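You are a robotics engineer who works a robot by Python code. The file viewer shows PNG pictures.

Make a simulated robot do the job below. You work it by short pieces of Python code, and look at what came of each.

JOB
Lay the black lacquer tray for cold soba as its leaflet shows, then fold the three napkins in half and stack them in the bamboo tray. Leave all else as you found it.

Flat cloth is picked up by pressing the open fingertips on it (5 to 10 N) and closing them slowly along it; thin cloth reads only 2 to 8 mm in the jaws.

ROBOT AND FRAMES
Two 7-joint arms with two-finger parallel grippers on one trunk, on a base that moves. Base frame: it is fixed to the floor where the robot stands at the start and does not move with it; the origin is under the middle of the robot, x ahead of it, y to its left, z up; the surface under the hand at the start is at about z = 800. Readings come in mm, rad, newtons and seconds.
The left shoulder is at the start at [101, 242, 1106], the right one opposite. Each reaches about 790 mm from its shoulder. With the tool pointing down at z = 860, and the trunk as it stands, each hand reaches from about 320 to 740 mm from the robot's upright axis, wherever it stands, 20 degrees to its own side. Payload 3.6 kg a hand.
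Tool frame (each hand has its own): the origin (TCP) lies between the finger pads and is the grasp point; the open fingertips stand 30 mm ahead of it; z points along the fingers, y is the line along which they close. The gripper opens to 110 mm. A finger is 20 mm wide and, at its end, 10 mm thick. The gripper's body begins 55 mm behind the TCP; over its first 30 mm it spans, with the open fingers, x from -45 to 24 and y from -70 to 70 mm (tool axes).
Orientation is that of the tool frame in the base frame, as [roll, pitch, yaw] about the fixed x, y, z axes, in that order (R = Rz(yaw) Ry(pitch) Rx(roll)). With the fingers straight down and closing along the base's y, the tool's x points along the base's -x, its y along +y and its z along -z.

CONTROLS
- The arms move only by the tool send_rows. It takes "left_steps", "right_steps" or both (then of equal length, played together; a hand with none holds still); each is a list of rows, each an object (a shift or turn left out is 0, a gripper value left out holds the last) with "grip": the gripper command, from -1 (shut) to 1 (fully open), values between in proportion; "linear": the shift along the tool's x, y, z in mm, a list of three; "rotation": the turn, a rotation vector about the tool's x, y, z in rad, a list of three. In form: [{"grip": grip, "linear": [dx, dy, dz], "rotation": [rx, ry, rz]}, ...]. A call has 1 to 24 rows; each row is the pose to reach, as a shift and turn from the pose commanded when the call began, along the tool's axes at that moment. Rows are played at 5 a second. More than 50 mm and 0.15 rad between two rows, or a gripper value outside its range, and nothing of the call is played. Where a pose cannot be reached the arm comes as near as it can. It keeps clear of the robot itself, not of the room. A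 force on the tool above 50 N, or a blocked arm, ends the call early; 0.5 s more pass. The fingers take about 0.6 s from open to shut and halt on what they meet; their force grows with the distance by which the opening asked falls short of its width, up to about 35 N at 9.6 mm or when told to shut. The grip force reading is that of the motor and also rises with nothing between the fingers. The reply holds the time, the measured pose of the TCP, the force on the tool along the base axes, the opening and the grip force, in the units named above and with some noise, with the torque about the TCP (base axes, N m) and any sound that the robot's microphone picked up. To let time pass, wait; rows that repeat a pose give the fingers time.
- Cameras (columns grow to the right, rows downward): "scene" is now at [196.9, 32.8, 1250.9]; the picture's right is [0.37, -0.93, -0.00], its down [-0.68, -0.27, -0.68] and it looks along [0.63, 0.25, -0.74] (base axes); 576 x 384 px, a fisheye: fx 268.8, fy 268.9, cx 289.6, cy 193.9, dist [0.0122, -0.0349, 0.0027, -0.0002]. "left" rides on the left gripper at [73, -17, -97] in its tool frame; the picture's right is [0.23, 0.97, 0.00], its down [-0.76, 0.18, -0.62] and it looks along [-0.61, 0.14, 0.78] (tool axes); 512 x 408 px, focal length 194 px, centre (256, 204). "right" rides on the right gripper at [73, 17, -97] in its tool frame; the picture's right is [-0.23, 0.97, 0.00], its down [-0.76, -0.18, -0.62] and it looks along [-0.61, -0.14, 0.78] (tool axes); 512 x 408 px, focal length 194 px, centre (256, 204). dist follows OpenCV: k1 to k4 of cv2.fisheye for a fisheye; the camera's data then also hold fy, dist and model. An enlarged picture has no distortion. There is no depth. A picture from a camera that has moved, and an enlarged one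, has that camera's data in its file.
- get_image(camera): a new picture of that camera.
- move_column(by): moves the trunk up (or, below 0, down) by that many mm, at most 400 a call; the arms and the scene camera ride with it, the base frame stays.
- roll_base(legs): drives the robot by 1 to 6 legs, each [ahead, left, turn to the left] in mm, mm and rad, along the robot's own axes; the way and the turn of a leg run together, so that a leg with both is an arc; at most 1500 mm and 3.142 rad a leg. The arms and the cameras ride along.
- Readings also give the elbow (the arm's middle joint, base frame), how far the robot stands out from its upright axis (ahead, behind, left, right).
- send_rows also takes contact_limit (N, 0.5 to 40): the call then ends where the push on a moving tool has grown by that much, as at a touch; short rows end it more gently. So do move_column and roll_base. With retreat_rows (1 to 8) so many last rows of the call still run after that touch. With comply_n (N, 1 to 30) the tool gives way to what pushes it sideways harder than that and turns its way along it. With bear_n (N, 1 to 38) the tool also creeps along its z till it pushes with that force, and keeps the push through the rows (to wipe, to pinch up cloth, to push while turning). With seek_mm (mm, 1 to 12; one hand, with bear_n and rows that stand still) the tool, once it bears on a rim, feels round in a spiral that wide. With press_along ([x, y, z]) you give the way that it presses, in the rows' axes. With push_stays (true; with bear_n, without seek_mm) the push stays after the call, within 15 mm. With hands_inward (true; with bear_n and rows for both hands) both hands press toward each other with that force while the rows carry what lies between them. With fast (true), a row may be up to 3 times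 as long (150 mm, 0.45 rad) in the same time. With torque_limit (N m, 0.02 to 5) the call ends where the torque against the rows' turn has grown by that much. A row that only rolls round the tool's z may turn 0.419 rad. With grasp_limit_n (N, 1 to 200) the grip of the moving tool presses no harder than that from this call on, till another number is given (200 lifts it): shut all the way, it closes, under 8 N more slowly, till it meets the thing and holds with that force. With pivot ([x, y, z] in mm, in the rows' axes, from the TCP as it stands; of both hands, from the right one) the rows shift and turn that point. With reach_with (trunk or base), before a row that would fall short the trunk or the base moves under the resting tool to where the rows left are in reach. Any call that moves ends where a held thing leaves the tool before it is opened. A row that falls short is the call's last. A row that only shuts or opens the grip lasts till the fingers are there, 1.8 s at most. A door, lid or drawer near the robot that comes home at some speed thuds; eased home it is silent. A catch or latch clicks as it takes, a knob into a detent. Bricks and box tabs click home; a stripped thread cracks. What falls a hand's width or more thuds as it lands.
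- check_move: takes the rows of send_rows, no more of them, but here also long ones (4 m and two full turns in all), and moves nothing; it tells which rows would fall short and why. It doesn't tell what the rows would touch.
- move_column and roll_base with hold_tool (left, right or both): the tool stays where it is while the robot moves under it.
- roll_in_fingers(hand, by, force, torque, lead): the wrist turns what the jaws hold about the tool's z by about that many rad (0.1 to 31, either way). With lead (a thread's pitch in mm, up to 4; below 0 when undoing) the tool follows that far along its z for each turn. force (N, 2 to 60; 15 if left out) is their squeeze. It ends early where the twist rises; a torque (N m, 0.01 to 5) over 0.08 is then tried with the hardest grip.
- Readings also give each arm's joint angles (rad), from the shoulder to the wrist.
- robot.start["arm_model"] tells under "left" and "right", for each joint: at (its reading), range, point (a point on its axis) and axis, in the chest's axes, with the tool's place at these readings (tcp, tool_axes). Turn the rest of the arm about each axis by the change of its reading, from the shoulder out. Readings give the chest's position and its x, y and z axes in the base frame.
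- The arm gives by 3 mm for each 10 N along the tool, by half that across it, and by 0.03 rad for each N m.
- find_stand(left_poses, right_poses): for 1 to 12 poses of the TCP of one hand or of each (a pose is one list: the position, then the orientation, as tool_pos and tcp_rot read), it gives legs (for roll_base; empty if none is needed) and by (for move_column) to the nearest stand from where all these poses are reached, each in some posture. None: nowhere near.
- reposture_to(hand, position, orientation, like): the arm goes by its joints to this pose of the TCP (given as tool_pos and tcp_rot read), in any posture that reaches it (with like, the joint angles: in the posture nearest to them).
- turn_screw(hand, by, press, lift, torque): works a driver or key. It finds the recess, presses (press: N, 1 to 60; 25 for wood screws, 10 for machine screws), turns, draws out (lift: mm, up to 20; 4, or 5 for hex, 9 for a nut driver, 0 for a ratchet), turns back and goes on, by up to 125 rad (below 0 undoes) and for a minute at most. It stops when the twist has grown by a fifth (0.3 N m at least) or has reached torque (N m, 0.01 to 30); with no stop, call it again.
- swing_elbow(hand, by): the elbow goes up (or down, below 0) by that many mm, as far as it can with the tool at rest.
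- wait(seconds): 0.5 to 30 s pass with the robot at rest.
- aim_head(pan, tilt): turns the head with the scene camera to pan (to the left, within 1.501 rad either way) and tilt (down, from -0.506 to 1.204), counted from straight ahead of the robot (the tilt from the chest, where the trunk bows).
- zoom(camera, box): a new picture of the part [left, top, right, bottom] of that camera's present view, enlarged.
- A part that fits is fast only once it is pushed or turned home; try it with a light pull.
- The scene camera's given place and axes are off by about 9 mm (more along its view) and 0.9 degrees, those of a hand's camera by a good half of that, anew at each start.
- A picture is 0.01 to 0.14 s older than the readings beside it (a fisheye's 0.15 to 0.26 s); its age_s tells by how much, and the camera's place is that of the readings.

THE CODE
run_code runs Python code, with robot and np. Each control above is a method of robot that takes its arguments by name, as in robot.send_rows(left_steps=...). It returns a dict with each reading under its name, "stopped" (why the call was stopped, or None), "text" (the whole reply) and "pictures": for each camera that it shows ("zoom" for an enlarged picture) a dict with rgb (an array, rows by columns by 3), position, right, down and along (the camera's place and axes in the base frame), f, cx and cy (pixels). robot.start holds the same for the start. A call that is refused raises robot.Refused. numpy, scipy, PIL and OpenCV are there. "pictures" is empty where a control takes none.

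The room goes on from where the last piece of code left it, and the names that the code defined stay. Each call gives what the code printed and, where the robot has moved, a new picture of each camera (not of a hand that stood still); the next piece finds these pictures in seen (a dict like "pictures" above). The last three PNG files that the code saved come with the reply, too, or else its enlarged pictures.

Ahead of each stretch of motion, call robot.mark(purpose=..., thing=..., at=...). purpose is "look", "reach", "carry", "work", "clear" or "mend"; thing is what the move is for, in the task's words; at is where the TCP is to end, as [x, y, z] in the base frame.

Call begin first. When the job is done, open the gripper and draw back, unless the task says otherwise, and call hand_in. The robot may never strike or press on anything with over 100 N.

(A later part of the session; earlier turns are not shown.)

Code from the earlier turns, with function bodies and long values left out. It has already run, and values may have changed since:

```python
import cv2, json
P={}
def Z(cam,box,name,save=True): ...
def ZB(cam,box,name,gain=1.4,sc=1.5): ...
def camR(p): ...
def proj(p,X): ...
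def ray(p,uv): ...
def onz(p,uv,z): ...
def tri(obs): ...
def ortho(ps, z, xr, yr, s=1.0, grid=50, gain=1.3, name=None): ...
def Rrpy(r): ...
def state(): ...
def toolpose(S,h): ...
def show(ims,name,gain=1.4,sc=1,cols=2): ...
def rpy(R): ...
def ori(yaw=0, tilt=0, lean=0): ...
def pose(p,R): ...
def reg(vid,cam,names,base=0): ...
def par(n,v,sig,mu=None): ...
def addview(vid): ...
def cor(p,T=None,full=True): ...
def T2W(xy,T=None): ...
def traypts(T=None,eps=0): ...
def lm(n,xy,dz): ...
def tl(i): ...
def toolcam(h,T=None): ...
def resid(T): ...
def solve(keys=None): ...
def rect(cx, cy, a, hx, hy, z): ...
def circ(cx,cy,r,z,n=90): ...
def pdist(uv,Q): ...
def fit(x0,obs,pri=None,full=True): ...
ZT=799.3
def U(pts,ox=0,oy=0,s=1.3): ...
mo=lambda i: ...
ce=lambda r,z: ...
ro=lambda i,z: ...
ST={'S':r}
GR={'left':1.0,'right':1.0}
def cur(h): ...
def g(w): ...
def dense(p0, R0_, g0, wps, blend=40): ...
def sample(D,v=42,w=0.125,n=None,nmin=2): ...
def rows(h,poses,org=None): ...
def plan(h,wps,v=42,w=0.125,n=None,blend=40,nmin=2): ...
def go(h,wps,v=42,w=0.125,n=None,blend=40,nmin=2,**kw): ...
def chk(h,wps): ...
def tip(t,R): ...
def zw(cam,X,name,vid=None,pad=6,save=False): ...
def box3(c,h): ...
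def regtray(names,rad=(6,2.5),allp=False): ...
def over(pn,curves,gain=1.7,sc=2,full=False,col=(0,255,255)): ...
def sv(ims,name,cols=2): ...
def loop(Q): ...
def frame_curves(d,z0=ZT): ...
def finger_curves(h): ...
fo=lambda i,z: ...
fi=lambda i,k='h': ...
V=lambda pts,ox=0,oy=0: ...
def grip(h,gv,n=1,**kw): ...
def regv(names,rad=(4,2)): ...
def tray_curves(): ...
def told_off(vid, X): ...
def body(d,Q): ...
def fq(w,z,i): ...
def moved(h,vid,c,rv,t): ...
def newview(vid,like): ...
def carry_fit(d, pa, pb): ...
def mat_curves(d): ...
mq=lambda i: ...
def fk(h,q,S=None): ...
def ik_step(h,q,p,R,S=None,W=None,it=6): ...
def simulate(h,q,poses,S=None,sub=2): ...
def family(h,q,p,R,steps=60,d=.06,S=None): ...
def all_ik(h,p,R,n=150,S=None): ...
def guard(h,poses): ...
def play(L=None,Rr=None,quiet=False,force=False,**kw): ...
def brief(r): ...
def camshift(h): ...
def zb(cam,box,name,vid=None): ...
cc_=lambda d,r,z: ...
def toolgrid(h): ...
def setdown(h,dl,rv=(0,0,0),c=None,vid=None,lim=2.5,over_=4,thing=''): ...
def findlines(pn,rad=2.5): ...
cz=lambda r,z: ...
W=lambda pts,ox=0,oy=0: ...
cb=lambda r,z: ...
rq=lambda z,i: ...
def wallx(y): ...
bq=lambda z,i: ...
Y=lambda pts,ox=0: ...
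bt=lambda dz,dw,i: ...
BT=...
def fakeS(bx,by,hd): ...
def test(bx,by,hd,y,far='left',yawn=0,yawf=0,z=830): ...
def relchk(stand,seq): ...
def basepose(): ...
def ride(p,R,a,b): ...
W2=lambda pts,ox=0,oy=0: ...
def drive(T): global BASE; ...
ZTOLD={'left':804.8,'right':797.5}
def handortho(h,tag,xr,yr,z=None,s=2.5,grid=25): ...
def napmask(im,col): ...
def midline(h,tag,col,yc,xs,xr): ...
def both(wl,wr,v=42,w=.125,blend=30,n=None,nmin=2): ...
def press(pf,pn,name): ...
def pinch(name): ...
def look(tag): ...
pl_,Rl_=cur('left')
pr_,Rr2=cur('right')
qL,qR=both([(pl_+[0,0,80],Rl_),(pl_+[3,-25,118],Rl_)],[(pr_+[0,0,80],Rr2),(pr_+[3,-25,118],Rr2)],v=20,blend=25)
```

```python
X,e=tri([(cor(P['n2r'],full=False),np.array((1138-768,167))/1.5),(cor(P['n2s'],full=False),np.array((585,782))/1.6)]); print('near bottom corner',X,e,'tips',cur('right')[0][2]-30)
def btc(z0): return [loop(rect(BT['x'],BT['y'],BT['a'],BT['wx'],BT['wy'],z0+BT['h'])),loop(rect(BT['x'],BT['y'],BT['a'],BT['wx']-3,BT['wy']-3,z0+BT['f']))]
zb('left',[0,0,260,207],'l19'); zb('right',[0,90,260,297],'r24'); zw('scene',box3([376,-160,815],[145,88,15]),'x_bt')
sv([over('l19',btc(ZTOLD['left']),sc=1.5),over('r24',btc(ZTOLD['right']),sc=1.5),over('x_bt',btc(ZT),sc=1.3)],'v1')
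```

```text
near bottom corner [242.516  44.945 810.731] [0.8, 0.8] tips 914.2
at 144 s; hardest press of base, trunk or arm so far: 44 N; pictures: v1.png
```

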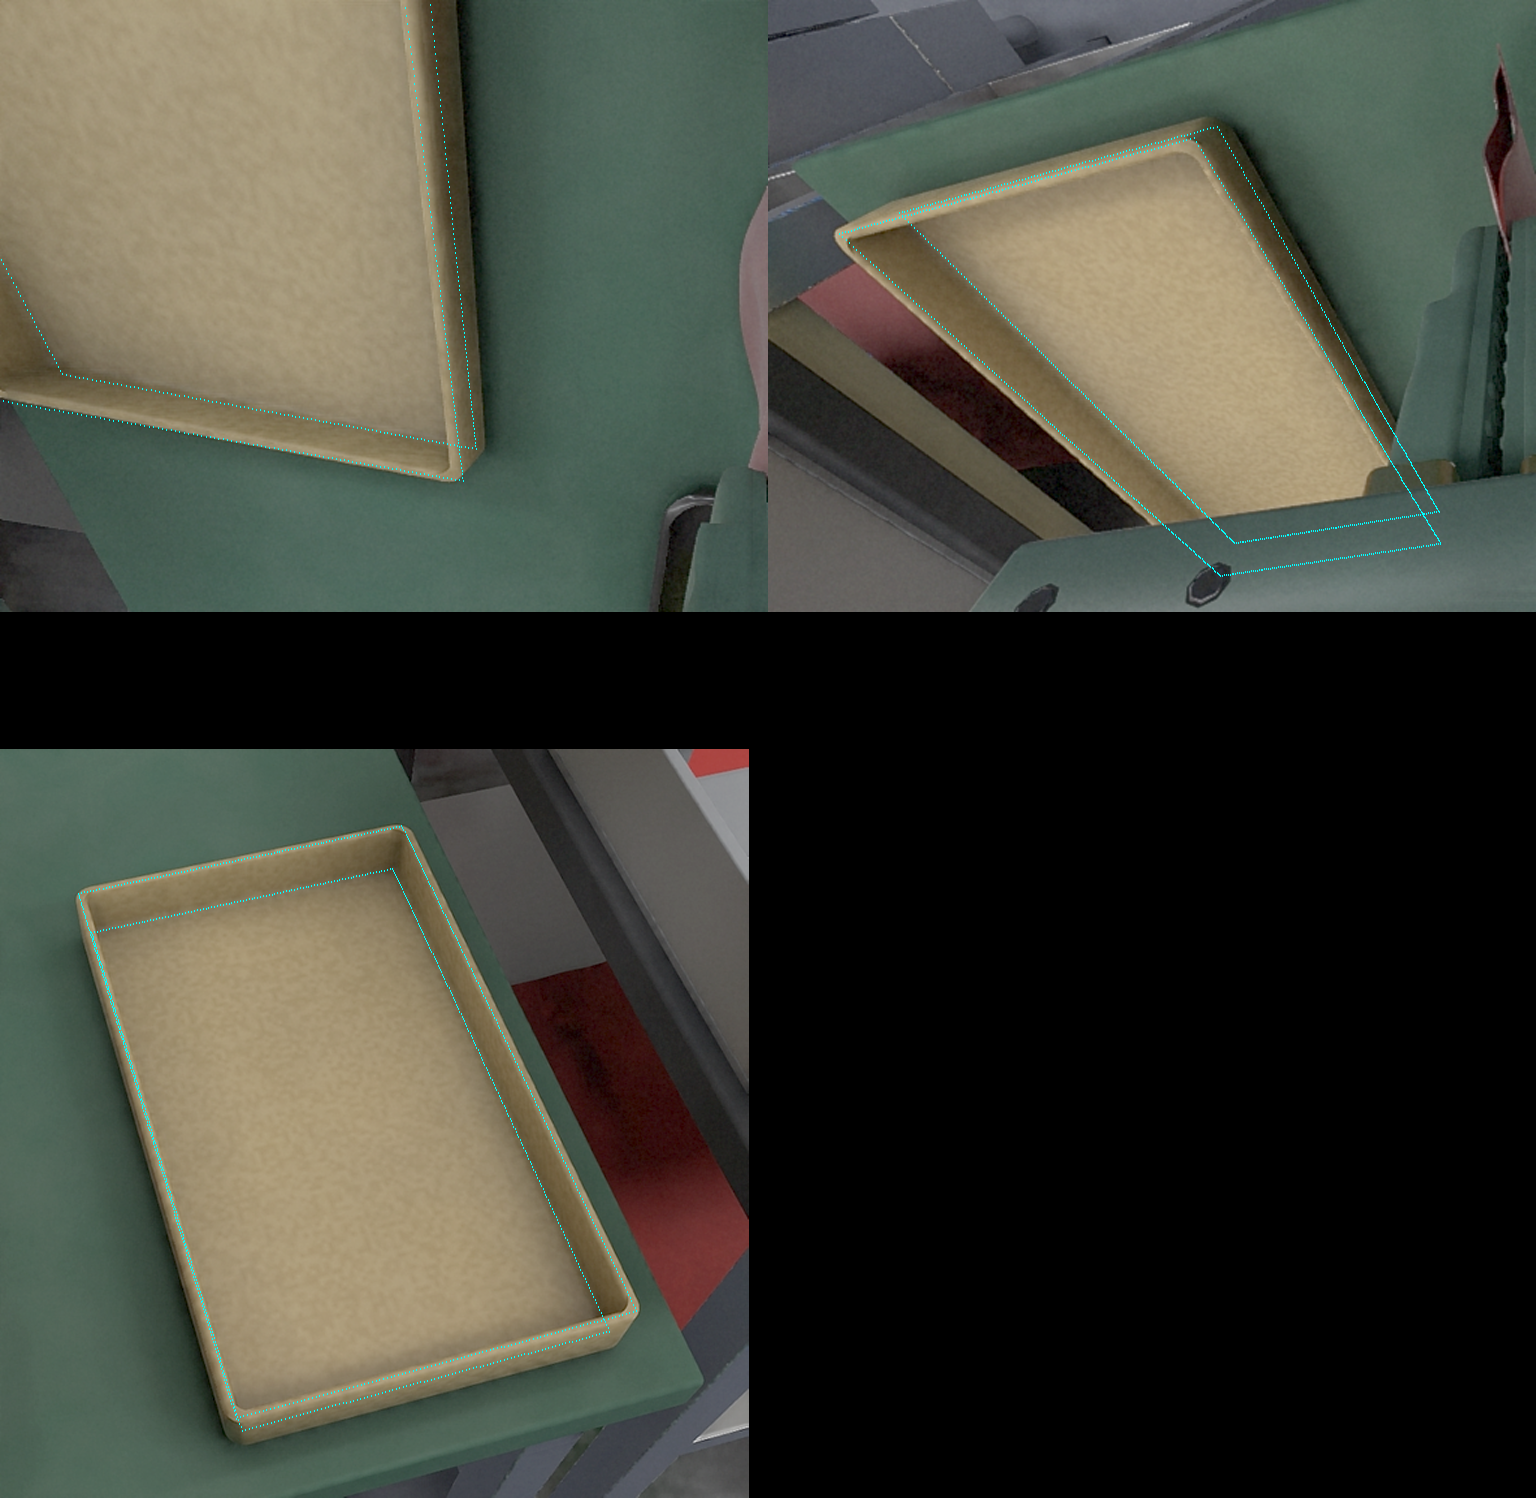

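```python
FLZ={'left':840.2,'right':833.7}
def bt2w(u,v,h,hand,off=(0,0)):
    c,s=np.cos(BT['a']),np.sin(BT['a']); return np.array([BT['x']+c*u-s*v+off[0],BT['y']+s*u+c*v+off[1],FLZ[hand]+h])
Rb=ori(np.degrees(BT['a']),0)
def lay(name,uc,half,h0=0,vend=-43,hend=7,offs=None,first=None):
    offs=offs or {'left':(0,0),'right':(0,0)}
    way=(first or [])+[(100,107+h0*.5),(55,100+h0),(20,82+h0),(-5,62+h0),(vend+14,34+h0),(vend,hend+h0)]
    wl=[(bt2w(uc+half,v,h,'left',offs['left']),Rb) for v,h in way]; wr=[(bt2w(uc-half,v,h,'right',offs['right']),Rb) for v,h in way]
    qL,qR=both(wl,wr,v=17,blend=20)
    if len(qL)>24: qL,qR=both(wl,wr,n=24,blend=20)
    t=robot.check_move(left_steps=rows('left',qL),right_steps=rows('right',qR))['text']; print(t)
    if 'every row' not in t: return None
    robot.mark(purpose="carry",thing=name,at=wl[-1][0].round().tolist())
    return play(qL,qR)
r=lay("red napkin",5,95.6)
look('n3'); zw('scene',box3([376,-160,815],[145,88,15]),'n3s'); sv([over('n3s',[],sc=1.6)],'v2')
```

```text
every row is in reach
  guard left: elbow z 1073 ik err 0.0 joint margin 0.33 wrist-shelf 240 body-wall 265
  guard right: elbow z 1082 ik err 0.0 joint margin 0.21 wrist-shelf 426 body-wall 456
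t 148.1 stopped: None
  left [ 474.5 -208.3  847.7] z [-0.002 -0.004 -1.   ] y [ 0.037  0.999 -0.004] F [-0.7, -0.2, 0.6] T [0.01, 0.03, 0.0] w 2.0 gf 32.6 elbow [ 374.   62. 1074.]
  right [ 282.  -201.3  841.6] z [-0.002  0.003 -1.   ] y [0.037 0.999 0.003] F [0.9, -0.1, 0.8] T [0.01, -0.02, -0.01] w 2.0 gf 34.8 elbow [ 134. -444. 1084.]
at 148 s; hardest press of base, trunk or arm so far: 44 N; pictures: scene, right, left, v1.png, v2.png
```

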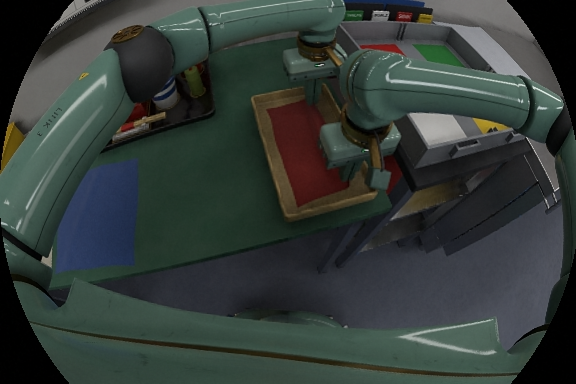

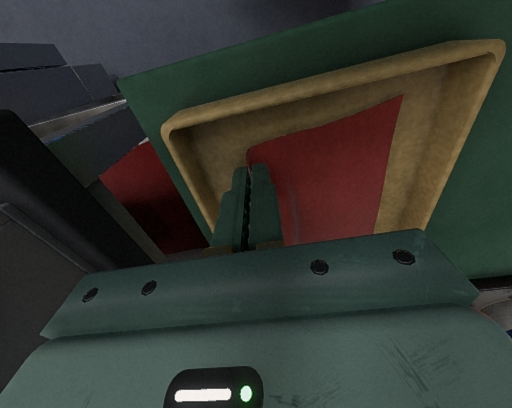

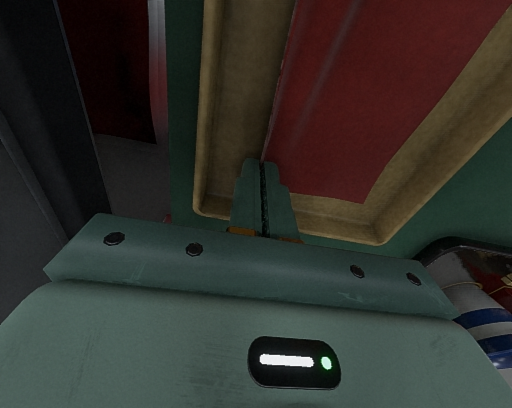

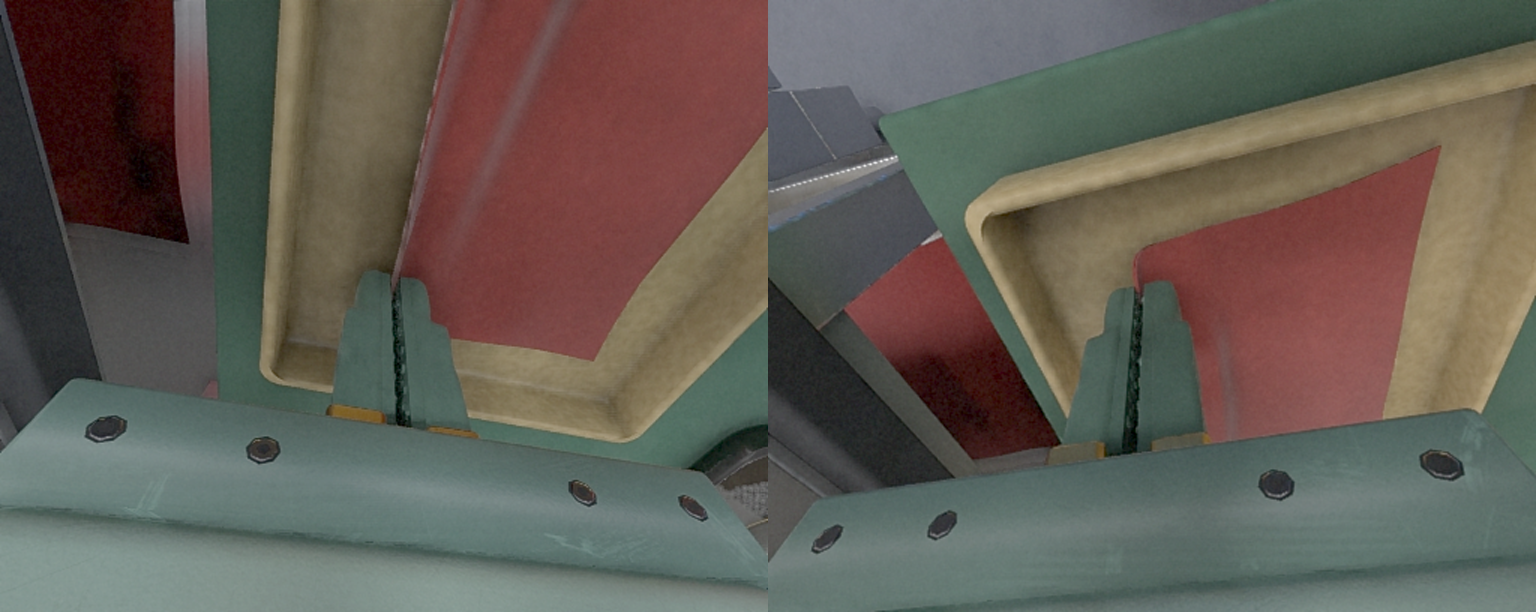

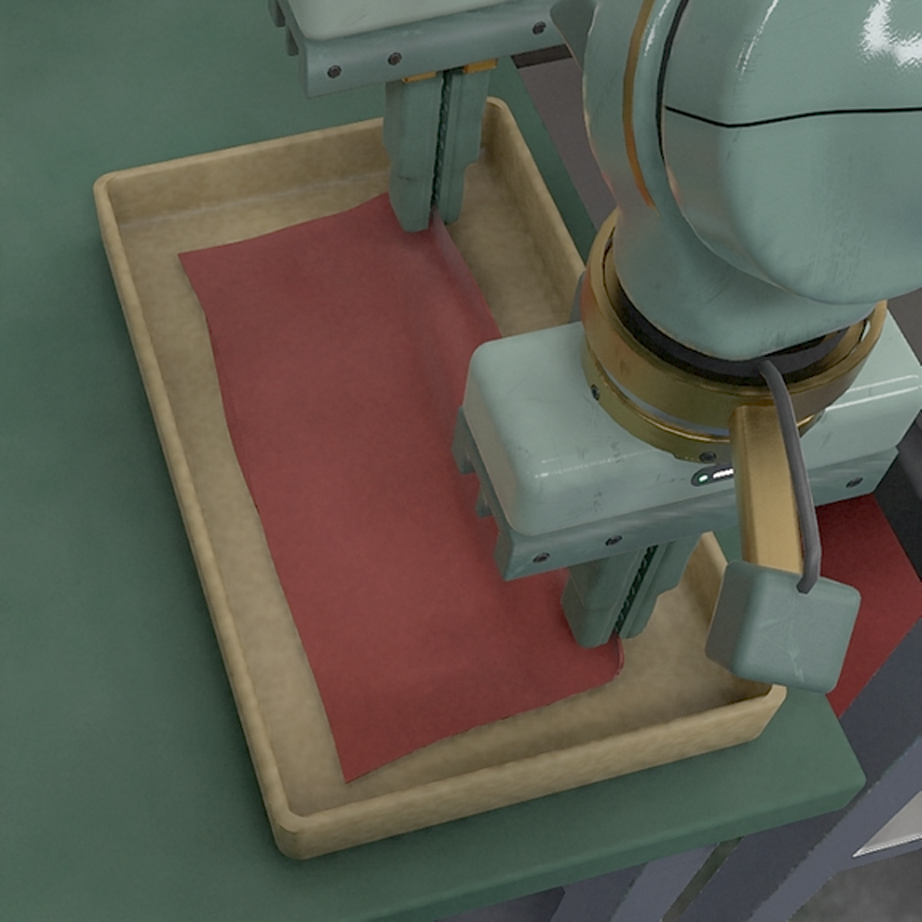

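```python
def letgo(name):
    pl_,Rl_=cur('left'); pr_,Rr2=cur('right')
    robot.mark(purpose="clear",thing=name,at=[round(pl_[0]),round(pl_[1]+40),945])
    st=[dict(grip=g(w)) for w in (12,24,24)]
    r=robot.send_rows(left_steps=st,right_steps=st); ST['S']=r; GR['left']=GR['right']=g(24)
    pl_,Rl_=cur('left'); pr_,Rr2=cur('right')
    f=lambda p,R,z:[(p+[0,-7,10],R,g(24)),(p+[0,-7,45],R,g(26)),(np.array([p[0]-4,p[1]+45,z]),R,g(38))]
    qL,qR=both(f(pl_,Rl_,942),f(pr_,Rr2,936),v=20,blend=12); return play(qL,qR)
r=letgo("red napkin")
look('n4'); zw('scene',box3([376,-160,815],[145,88,15]),'n4s'); sv([over('n4s',[],sc=1.6)],'v2')
```

```text
guard left: elbow z 1077 ik err 0.0 joint margin 0.30 wrist-shelf 327 body-wall 264
  guard right: elbow z 1088 ik err 0.0 joint margin 0.46 wrist-shelf 474 body-wall 457
t 151.4 stopped: None
  left [ 470.5 -162.7  941.3] z [ 0.006 -0.007 -1.   ] y [ 0.039  0.999 -0.007] F [0.2, -0.1, -0.1] T [0.01, 0.02, 0.0] w 37.4 gf 0.0 elbow [ 405.  121. 1130.]
  right [ 278.9 -156.   936.2] z [-0.    -0.004 -1.   ] y [ 0.037  0.999 -0.004] F [0.1, -0.2, -0.2] T [0.03, 0.01, 0.01] w 37.8 gf 0.1 elbow [ 156. -416. 1160.]
at 151 s; hardest press of base, trunk or arm so far: 44 N; pictures: scene, right, left, v1.png, v2.png
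```

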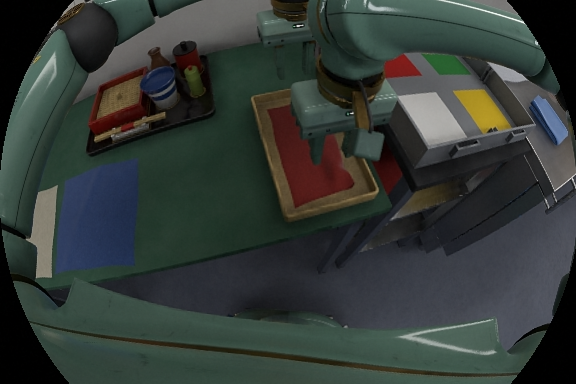

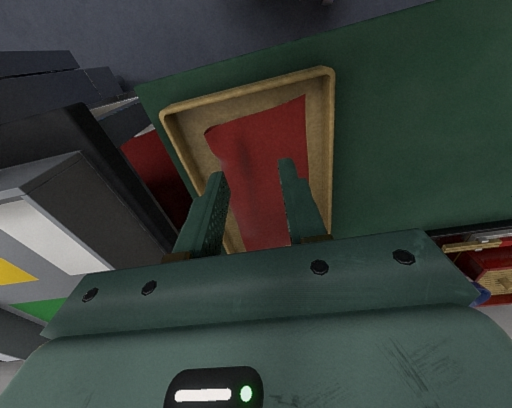

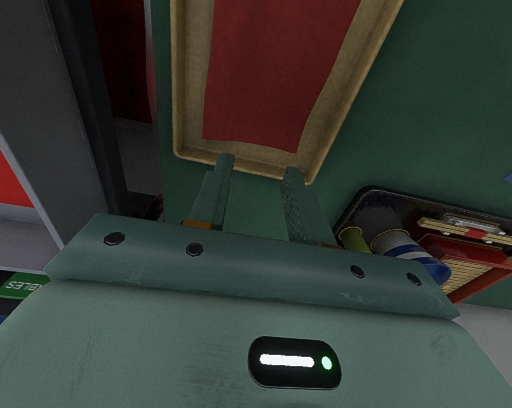

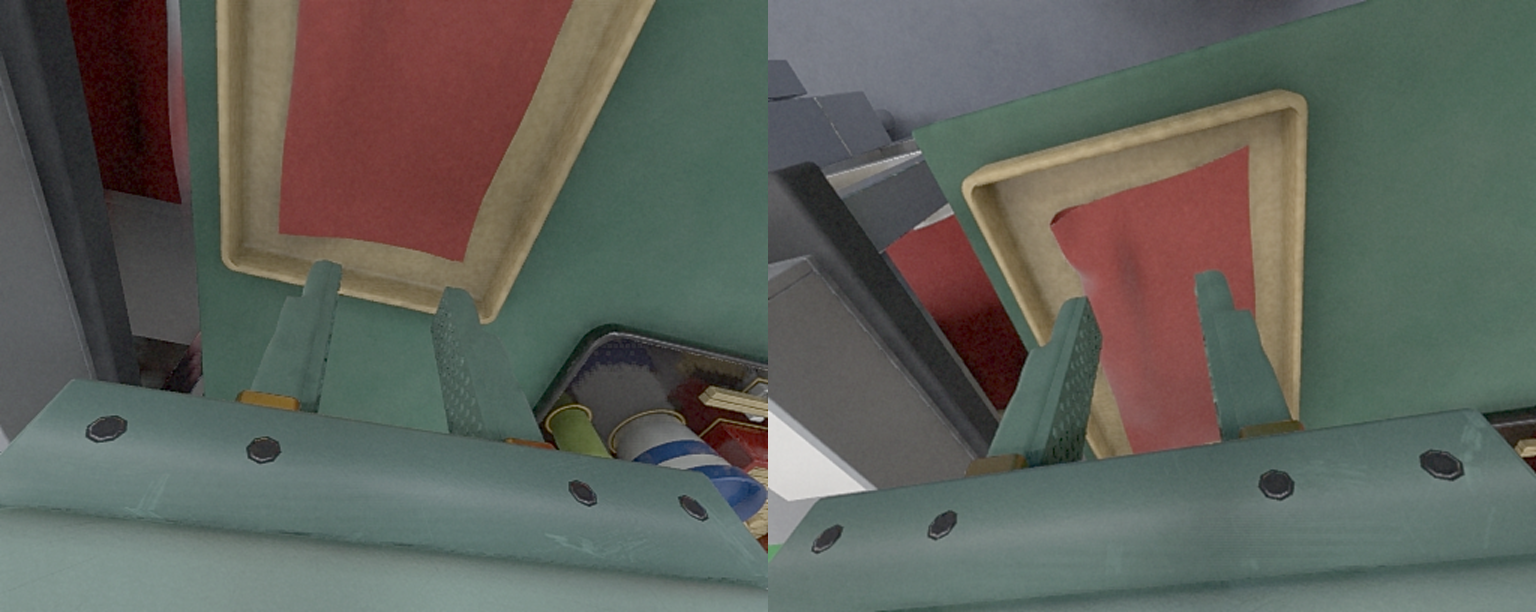

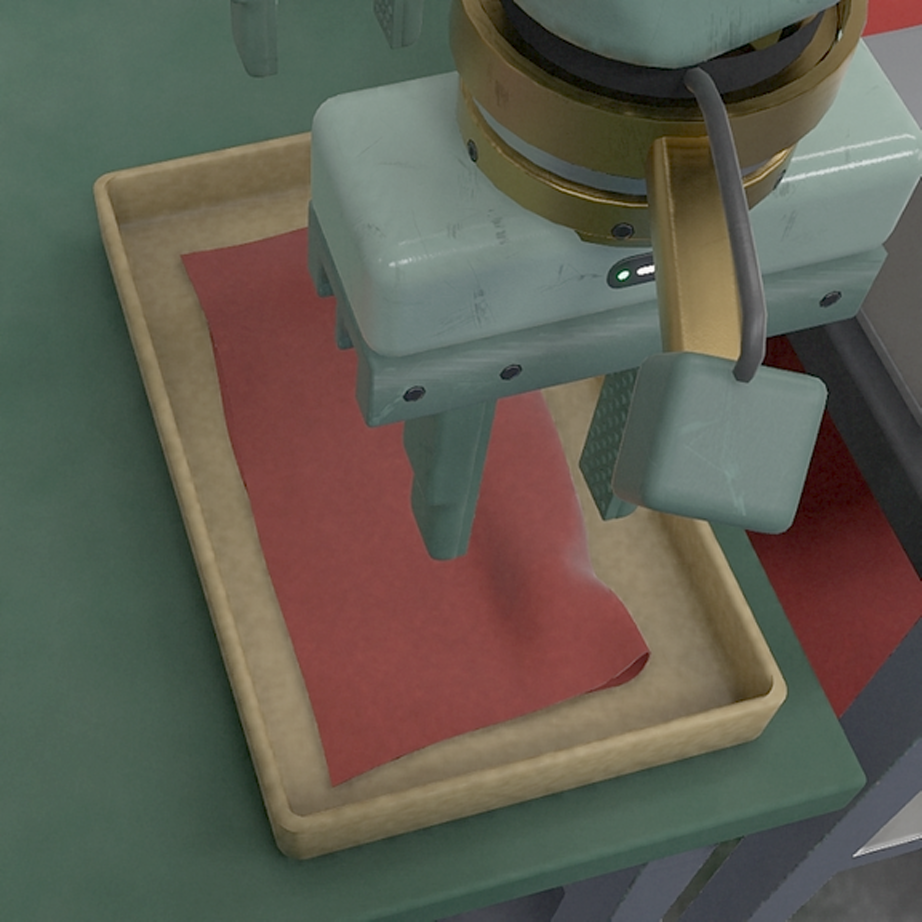

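```python
zb('right',[170,80,330,207],'r25'); zb('left',[150,0,400,199],'l20'); zw('scene',box3([280,-200,812],[45,45,12]),'y_h')
sv([over('r25',[],sc=1.5,gain=2),over('y_h',[],sc=1.3,gain=2)],'v1')
a=handortho('left','l21',(380,540),(-260,-60),z=ZTOLD['left']+5,s=3); b=handortho('right','r26',(220,380),(-260,-60),z=ZTOLD['right']+5,s=3); sv([a,b],'v2',cols=1)
```

```text
at 151 s; hardest press of base, trunk or arm so far: 44 N; pictures: v1.png, v2.png
```

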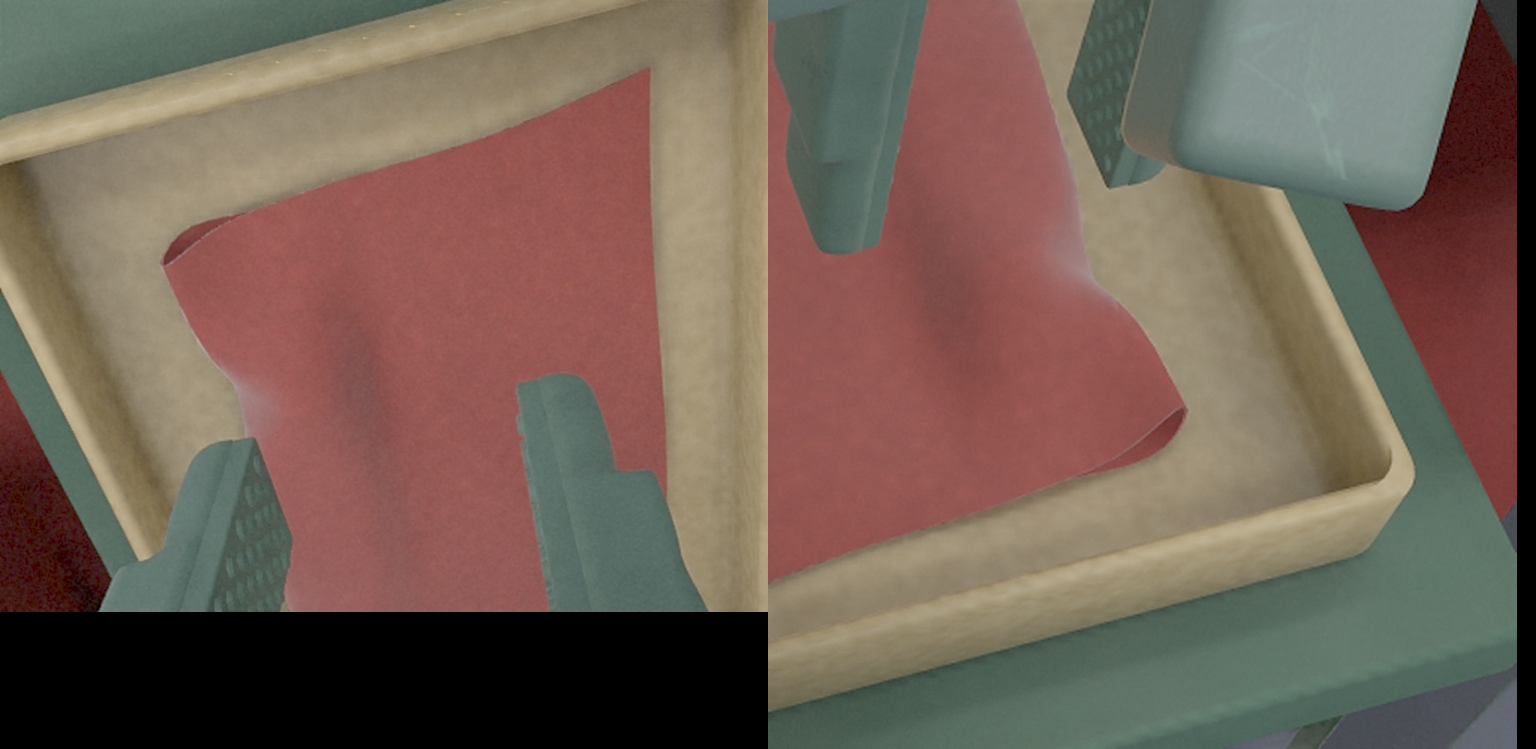

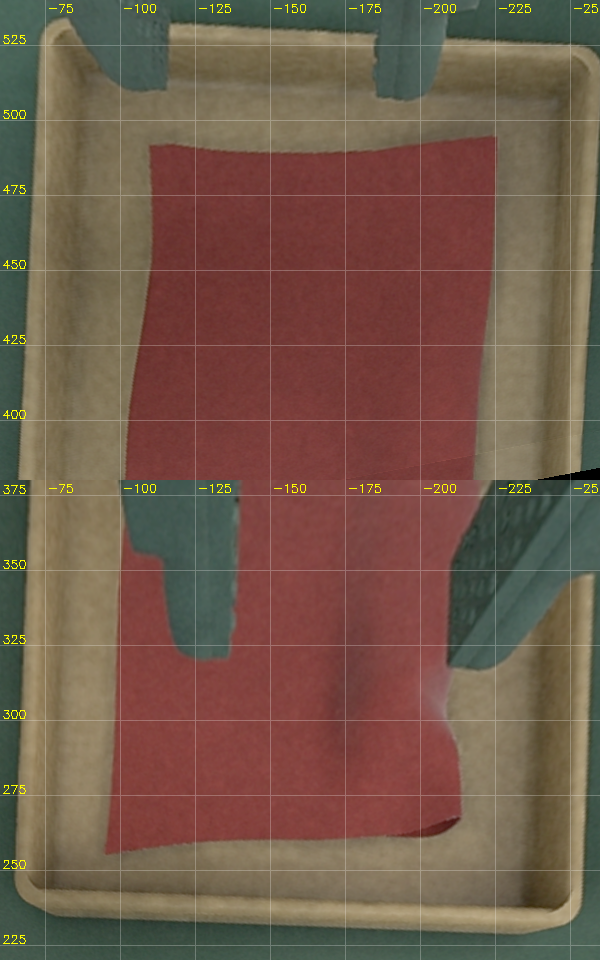

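```python
robot.mark(purpose="reach",thing="blue napkin",at=[470,95,941])
r=drive([-72,305,-.4])
def sceneortho(tag,xr,yr,s=2.5,grid=0,z=None):
    c=[(xr[0]+xr[1])/2,(yr[0]+yr[1])/2,800]
    ps=[zw('scene',box3(c,[(xr[1]-xr[0])/2,(yr[1]-yr[0])/2,0]),tag)]
    return ortho([cor(p,full=False) for p in ps],(z or ZT)+1,xr,yr,s=s,grid=grid,gain=1.6)
def scenemid(tag,col,yc,xs):
    xr=(215,520); yr=(yc-135,yc+135); s=2.5; im=sceneortho(tag,xr,yr); m=cv2.morphologyEx(napmask(im,col).astype(np.uint8),cv2.MORPH_OPEN,np.ones((3,3)))
    n,lab=cv2.connectedComponents(m); m=lab==lab[int((xr[1]-370)*s),int(135*s)]; out=[]
    for x in xs:
        c=np.where(m[int((xr[1]-x)*s)])[0]; a,b=yr[1]-c[0]/s,yr[1]-(c[-1]+1)/s; out.append((x,a,b,(a+b)/2,a-b))
    print(np.round(out,1))
    for y in (yc-90,yc-10,yc+10,yc+90):
        c=np.where(m[:,int((yr[1]-y)*s)])[0]; print(y,xr[1]-c[0]/s,xr[1]-(c[-1]+1)/s)
    return im
im=scenemid('b1','B',317,[275,300,370,440,465]); sv([im],'v1')
```

```text
t 153.5 stopped: None
  left [472.7  93.9 941.1] z [ 0.003 -0.005 -1.   ] y [ 0.037  0.999 -0.005] F [0.0, -0.2, -0.1] T [0.01, -0.01, 0.0] w 37.4 gf 0.1 elbow [ 407.  378. 1130.]
  right [281.  100.1 936.2] z [-0.    -0.004 -1.   ] y [ 0.035  0.999 -0.004] F [0.4, -0.2, 0.0] T [0.01, 0.06, 0.01] w 37.8 gf 0.0 elbow [ 159. -159. 1160.]
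base [-73.299 303.138  -0.402] [-75.9, 304.3, -0.404]
[[275.  442.8 209.6 326.2 233.2]
 [300.  436.8 205.6 321.2 231.2]
 [370.  432.4 192.  312.2 240.4]
 [440.  421.6 190.4 306.  231.2]
 [465.  418.8 189.2 304.  229.6]]
227 476.0 240.39999999999998
307 491.6 252.39999999999998
327 492.0 253.60000000000002
407 492.4 262.4
at 153 s; hardest press of base, trunk or arm so far: 44 N; pictures: scene, right, left, v1.png
```

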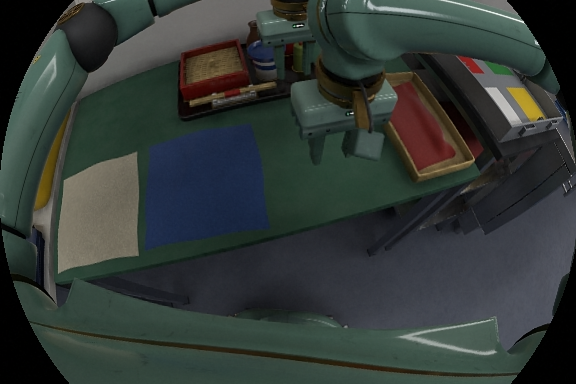

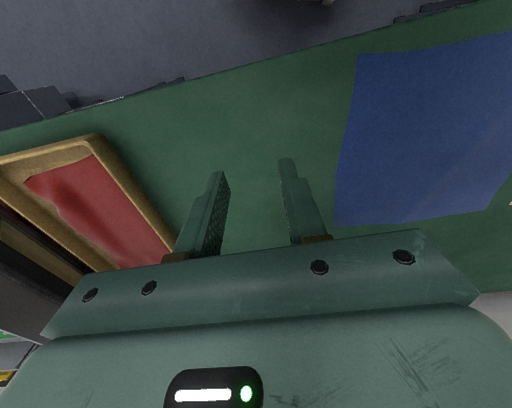

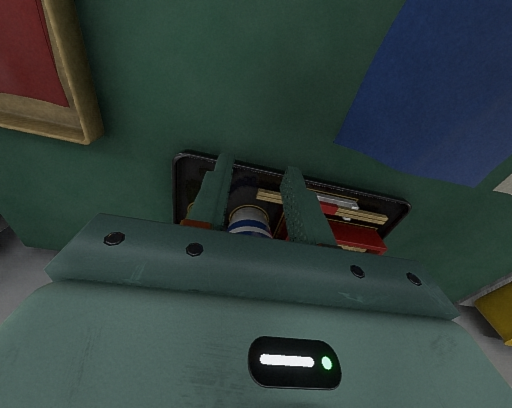

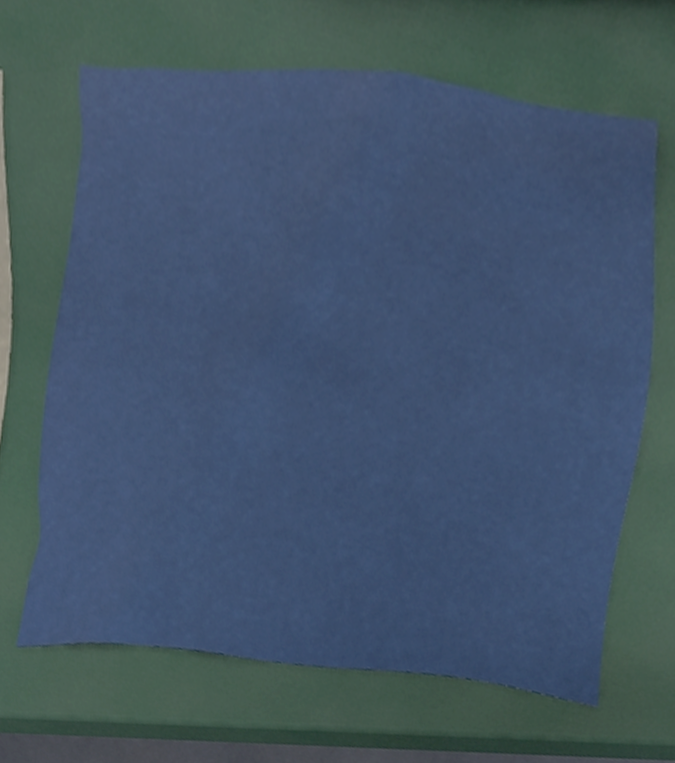

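```python
TZ={'left':835.3,'right':828.8}
def hover(pf,pn,name):
    a=np.degrees(np.arctan2(pf[1]-pn[1],pf[0]-pn[0])); Rn=ori(a,0)
    tf=np.array([*pf,TZ['left']+12]); tn=np.array([*pn,TZ['right']+12])
    qL,qR=both([(tf+[0,-25,45],Rn,g(38)),(tf,Rn,g(38))],[(tn+[0,-25,45],Rn,g(38)),(tn,Rn,g(38))],v=38,blend=30)
    t=robot.check_move(left_steps=rows('left',qL),right_steps=rows('right',qR))['text']; print(t)
    if 'every row' not in t: return None
    robot.mark(purpose="reach",thing=name,at=(tf-[0,0,12]).round().tolist()); return play(qL,qR)
r=hover((468,303.5),(277,325.5),"blue napkin")
def midline(h,tag,col,yc,xs,xr):
    yr=(yc-130,yc+130); s=2.5; im=handortho(h,tag,xr,yr,grid=0); m=napmask(im,col).astype(np.uint8); m=cv2.morphologyEx(m,cv2.MORPH_OPEN,np.ones((3,3)))>0; out=[]
    for x in xs:
        c=np.where(m[int((xr[1]-x)*s)])[0]
        if len(c): a,b=yr[1]-c[0]/s,yr[1]-(c[-1]+1)/s; out.append((x,a,b,(a+b)/2,a-b))
    print(h,'x,left,right,mid,width\n',np.round(out,1)); return im
a=midline('left','l22','B',304,[440,455,465],(400,520)); b=midline('right','r27','B',326,[268,275,290,300],(220,340)); sv([a,b],'v1',cols=1)
```

```text
every row is in reach
  guard left: elbow z 1077 ik err 0.0 joint margin 0.59 wrist-shelf 228 body-wall 281
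  guard right: elbow z 1102 ik err 0.0 joint margin 0.07 wrist-shelf 419 body-wall 473
t 155.9 stopped: None
  left [468.3 304.1 847.3] z [ 0.     0.001 -1.   ] y [0.111 0.994 0.001] F [0.0, -0.1, 0.0] T [0.01, 0.0, 0.0] w 37.4 gf 0.1 elbow [ 410.  585. 1079.]
  right [277.1 326.6 840.5] z [-0.002 -0.    -1.   ] y [ 0.117  0.993 -0.   ] F [0.1, -0.1, 0.2] T [0.01, 0.04, 0.01] w 37.8 gf 0.1 elbow [ 238.   49. 1105.]
left x,left,right,mid,width
 [[440.  420.4 191.2 305.8 229.2]
 [455.  418.4 189.6 304.  228.8]
 [465.  417.2 189.2 303.2 228. ]]
right x,left,right,mid,width
 [[268.  443.6 210.4 327.  233.2]
 [275.  442.4 209.6 326.  232.8]
 [290.  439.6 207.2 323.4 232.4]
 [300.  436.8 205.6 321.2 231.2]]
at 156 s; hardest press of base, trunk or arm so far: 44 N; pictures: scene, right, left, v1.png
```

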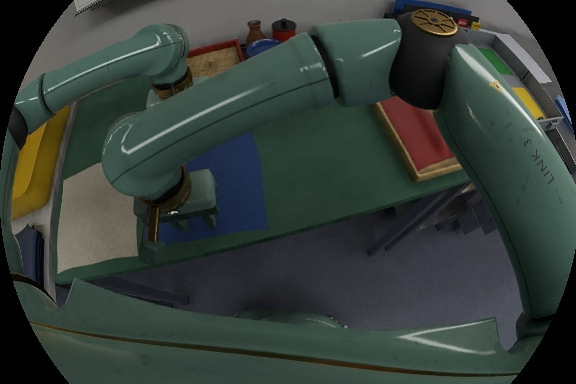

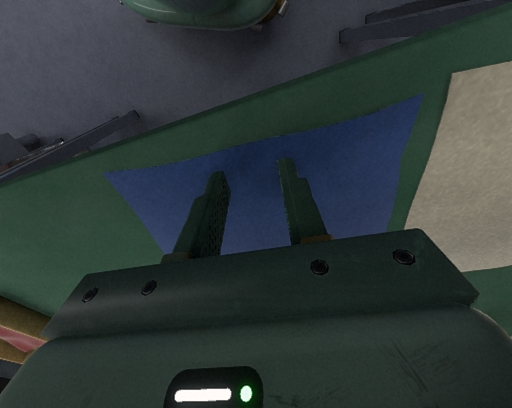

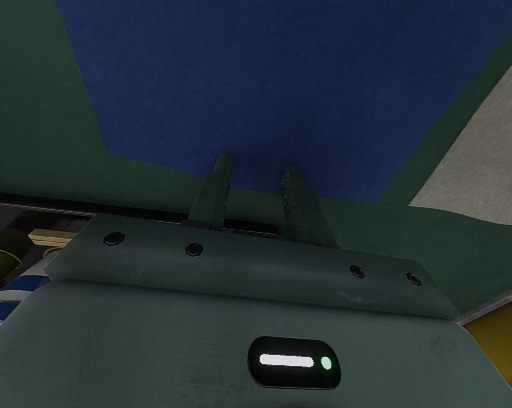

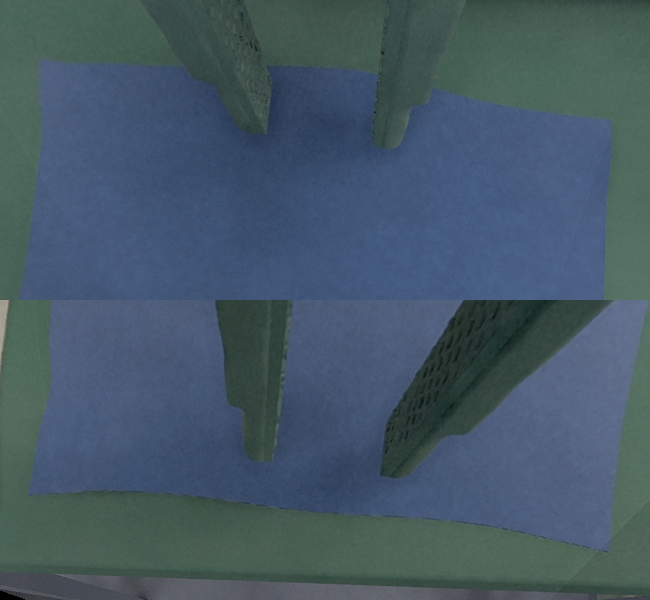

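```python
def grab(name,dyl=0,dyr=0):
    pl_,Rl_=cur('left'); pr_,Rr2=cur('right')
    robot.mark(purpose="work",thing=name,at=[round(pl_[0]),round(pl_[1]),835])
    L=rows('left',[(pl_+[0,dyl,0],Rl_,g(38))]*9); Rr=rows('right',[(pr_+[0,dyr,0],Rr2,g(38))]*9)
    r=robot.send_rows(left_steps=L,right_steps=Rr,bear_n=7); brief(r)
    if r['stopped'] or min(r['left_force'][2],r['right_force'][2])<4: return False
    r=pinch(name)
    return (not r['stopped']) and min(r['left_gripper_width'],r['right_gripper_width'])>1.2
def lift(name,half,dz=128):
    pl_,Rl_=cur('left'); pr_,Rr2=cur('right'); mid=(pl_+pr_)/2; u=np.array([np.cos(BT['a']),np.sin(BT['a']),0])
    tl_=np.array([mid[0],mid[1]-25,pl_[2]+dz])+half*u; tr_=np.array([mid[0],mid[1]-25,pr_[2]+dz])-half*u
    robot.mark(purpose="work",thing=name,at=tl_.round().tolist())
    qL,qR=both([(pl_+[-.5,0,85],Rl_),(tl_,Rb)],[(pr_+[.5,0,85],Rr2),(tr_,Rb)],v=20,blend=25); return play(qL,qR)
if grab("blue napkin",-0.6,-0.4):
    look('n5'); sp=np.linalg.norm((cur('left')[0]-cur('right')[0])[:2]); print('spacing',sp); HALF=sp/2-.9
    r=lift("blue napkin",HALF); look('n6')
```

```text
t 157.8 stopped: None
  left [468.  303.2 835.4] z [ 0.004 -0.002 -1.   ] y [ 0.113  0.994 -0.002] F [-0.9, 1.8, 7.2] T [-0.01, 0.0, -0.01] w 37.4 gf 0.0 elbow [ 410.  583. 1072.]
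  right [276.6 325.8 828.9] z [-0.003 -0.006 -1.   ] y [ 0.114  0.993 -0.007] F [0.0, -0.2, 6.8] T [-0.12, 0.02, 0.02] w 37.8 gf 0.0 elbow [ 238.   51. 1098.]
t 162.0 stopped: None
  left [468.  303.1 835.4] z [ 0.005 -0.004 -1.   ] y [ 0.118  0.993 -0.004] F [-0.7, 1.2, 6.3] T [0.04, 0.03, 0.01] w 2.0 gf 34.6 elbow [ 410.  584. 1071.]
  right [276.7 325.4 829. ] z [ 0.002 -0.005 -1.   ] y [ 0.111  0.994 -0.005] F [0.8, -3.1, 6.8] T [-0.07, 0.05, 0.03] w 2.0 gf 35.1 elbow [ 238.   51. 1098.]
spacing 192.59537896844773
  guard left: elbow z 1076 ik err 0.0 joint margin 0.53 wrist-shelf 237 body-wall 288
  guard right: elbow z 1103 ik err 0.0 joint margin 0.06 wrist-shelf 428 body-wall 480
t 164.9 stopped: None
  left [468.8 286.8 959.7] z [-0.002 -0.004 -1.   ] y [ 0.03   1.    -0.004] F [0.0, 0.1, -0.2] T [0.0, 0.04, -0.02] w 2.0 gf 35.0 elbow [ 413.  572. 1146.]
  right [277.7 292.9 954. ] z [-0.002  0.009 -1.   ] y [0.042 0.999 0.009] F [0.7, 0.2, 0.1] T [-0.03, 0.06, 0.0] w 2.0 gf 34.7 elbow [ 227.    9. 1181.]
at 165 s; hardest press of base, trunk or arm so far: 44 N; pictures: scene, right, left, v1.png
```

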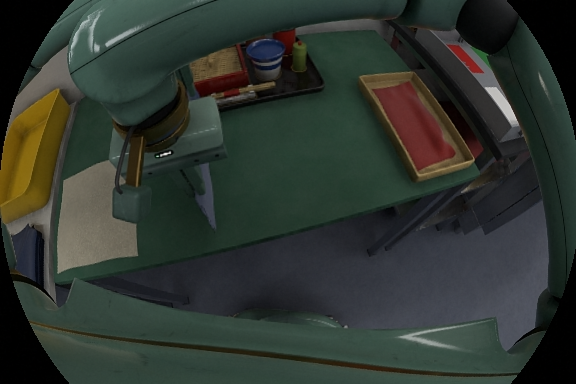

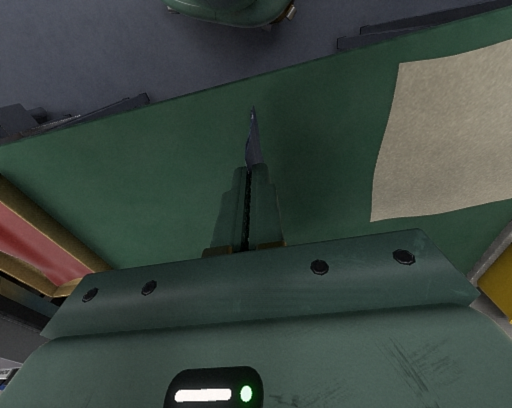

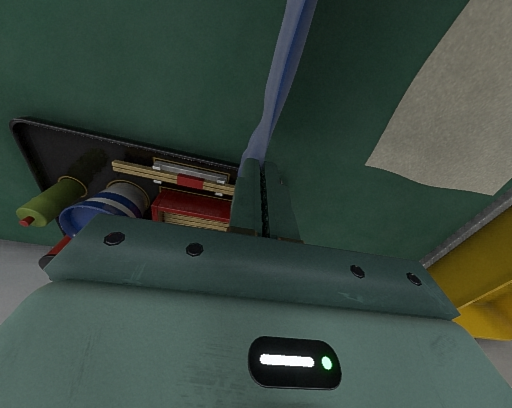

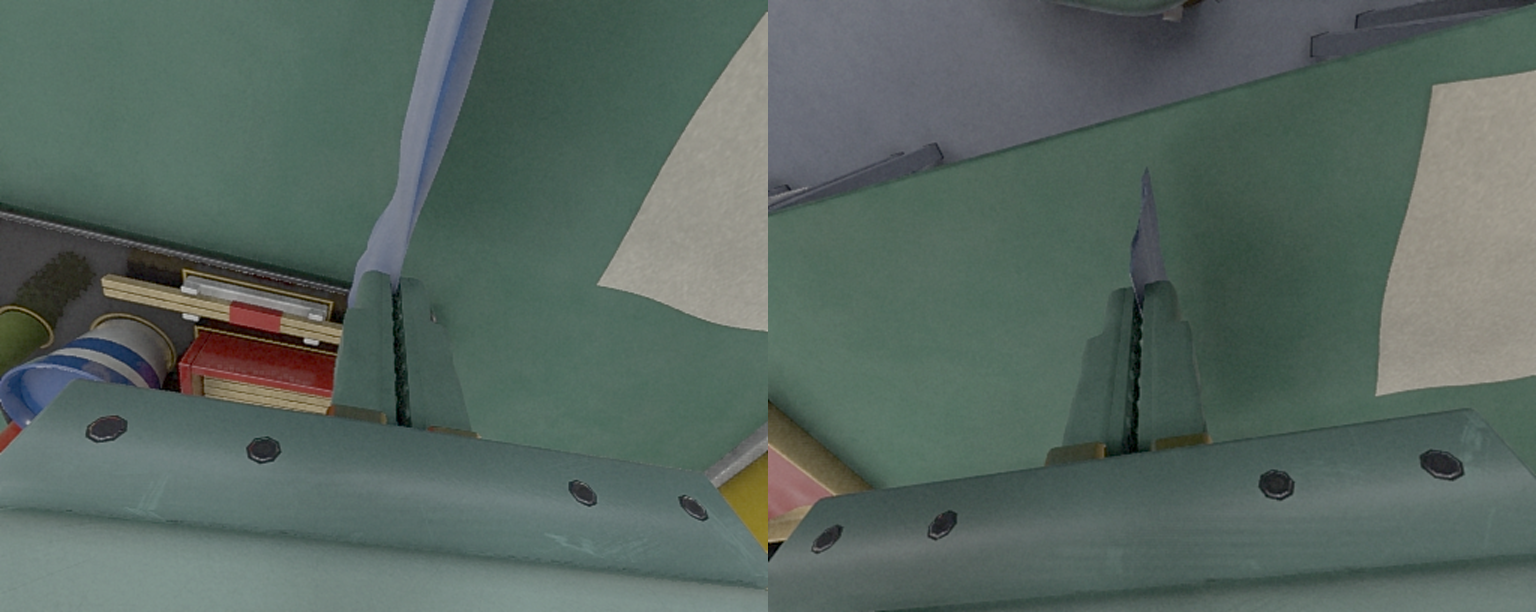

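```python
robot.mark(purpose="carry",thing="blue napkin",at=[468,28,960])
r=drive([-75,45,-.4])
zb('left',[0,0,260,207],'l23'); zb('right',[0,90,260,297],'r28'); zw('scene',box3([376,-160,815],[145,88,15]),'x_bt2')
sv([over('l23',btc(ZTOLD['left']),sc=1.5),over('r28',btc(ZTOLD['right']),sc=1.5),over('x_bt2',btc(ZT),sc=1.3)],'v1')
```

```text
t 167.0 stopped: None
  left [469.2  32.9 960.2] z [ 0.     0.002 -1.   ] y [0.03  1.    0.002] F [-0.1, 0.3, -0.3] T [-0.04, 0.07, -0.03] w 2.0 gf 35.3 elbow [ 413.  316. 1147.]
  right [277.7  39.4 953.6] z [-0.002  0.007 -1.   ] y [0.041 0.999 0.007] F [0.5, 0.3, 0.0] T [-0.03, 0.02, -0.02] w 2.0 gf 35.2 elbow [ 228. -246. 1181.]
base [-72.537  49.747  -0.4  ] [-72.2, 46.1, -0.404]
at 167 s; hardest press of base, trunk or arm so far: 44 N; pictures: scene, right, left, v1.png
```

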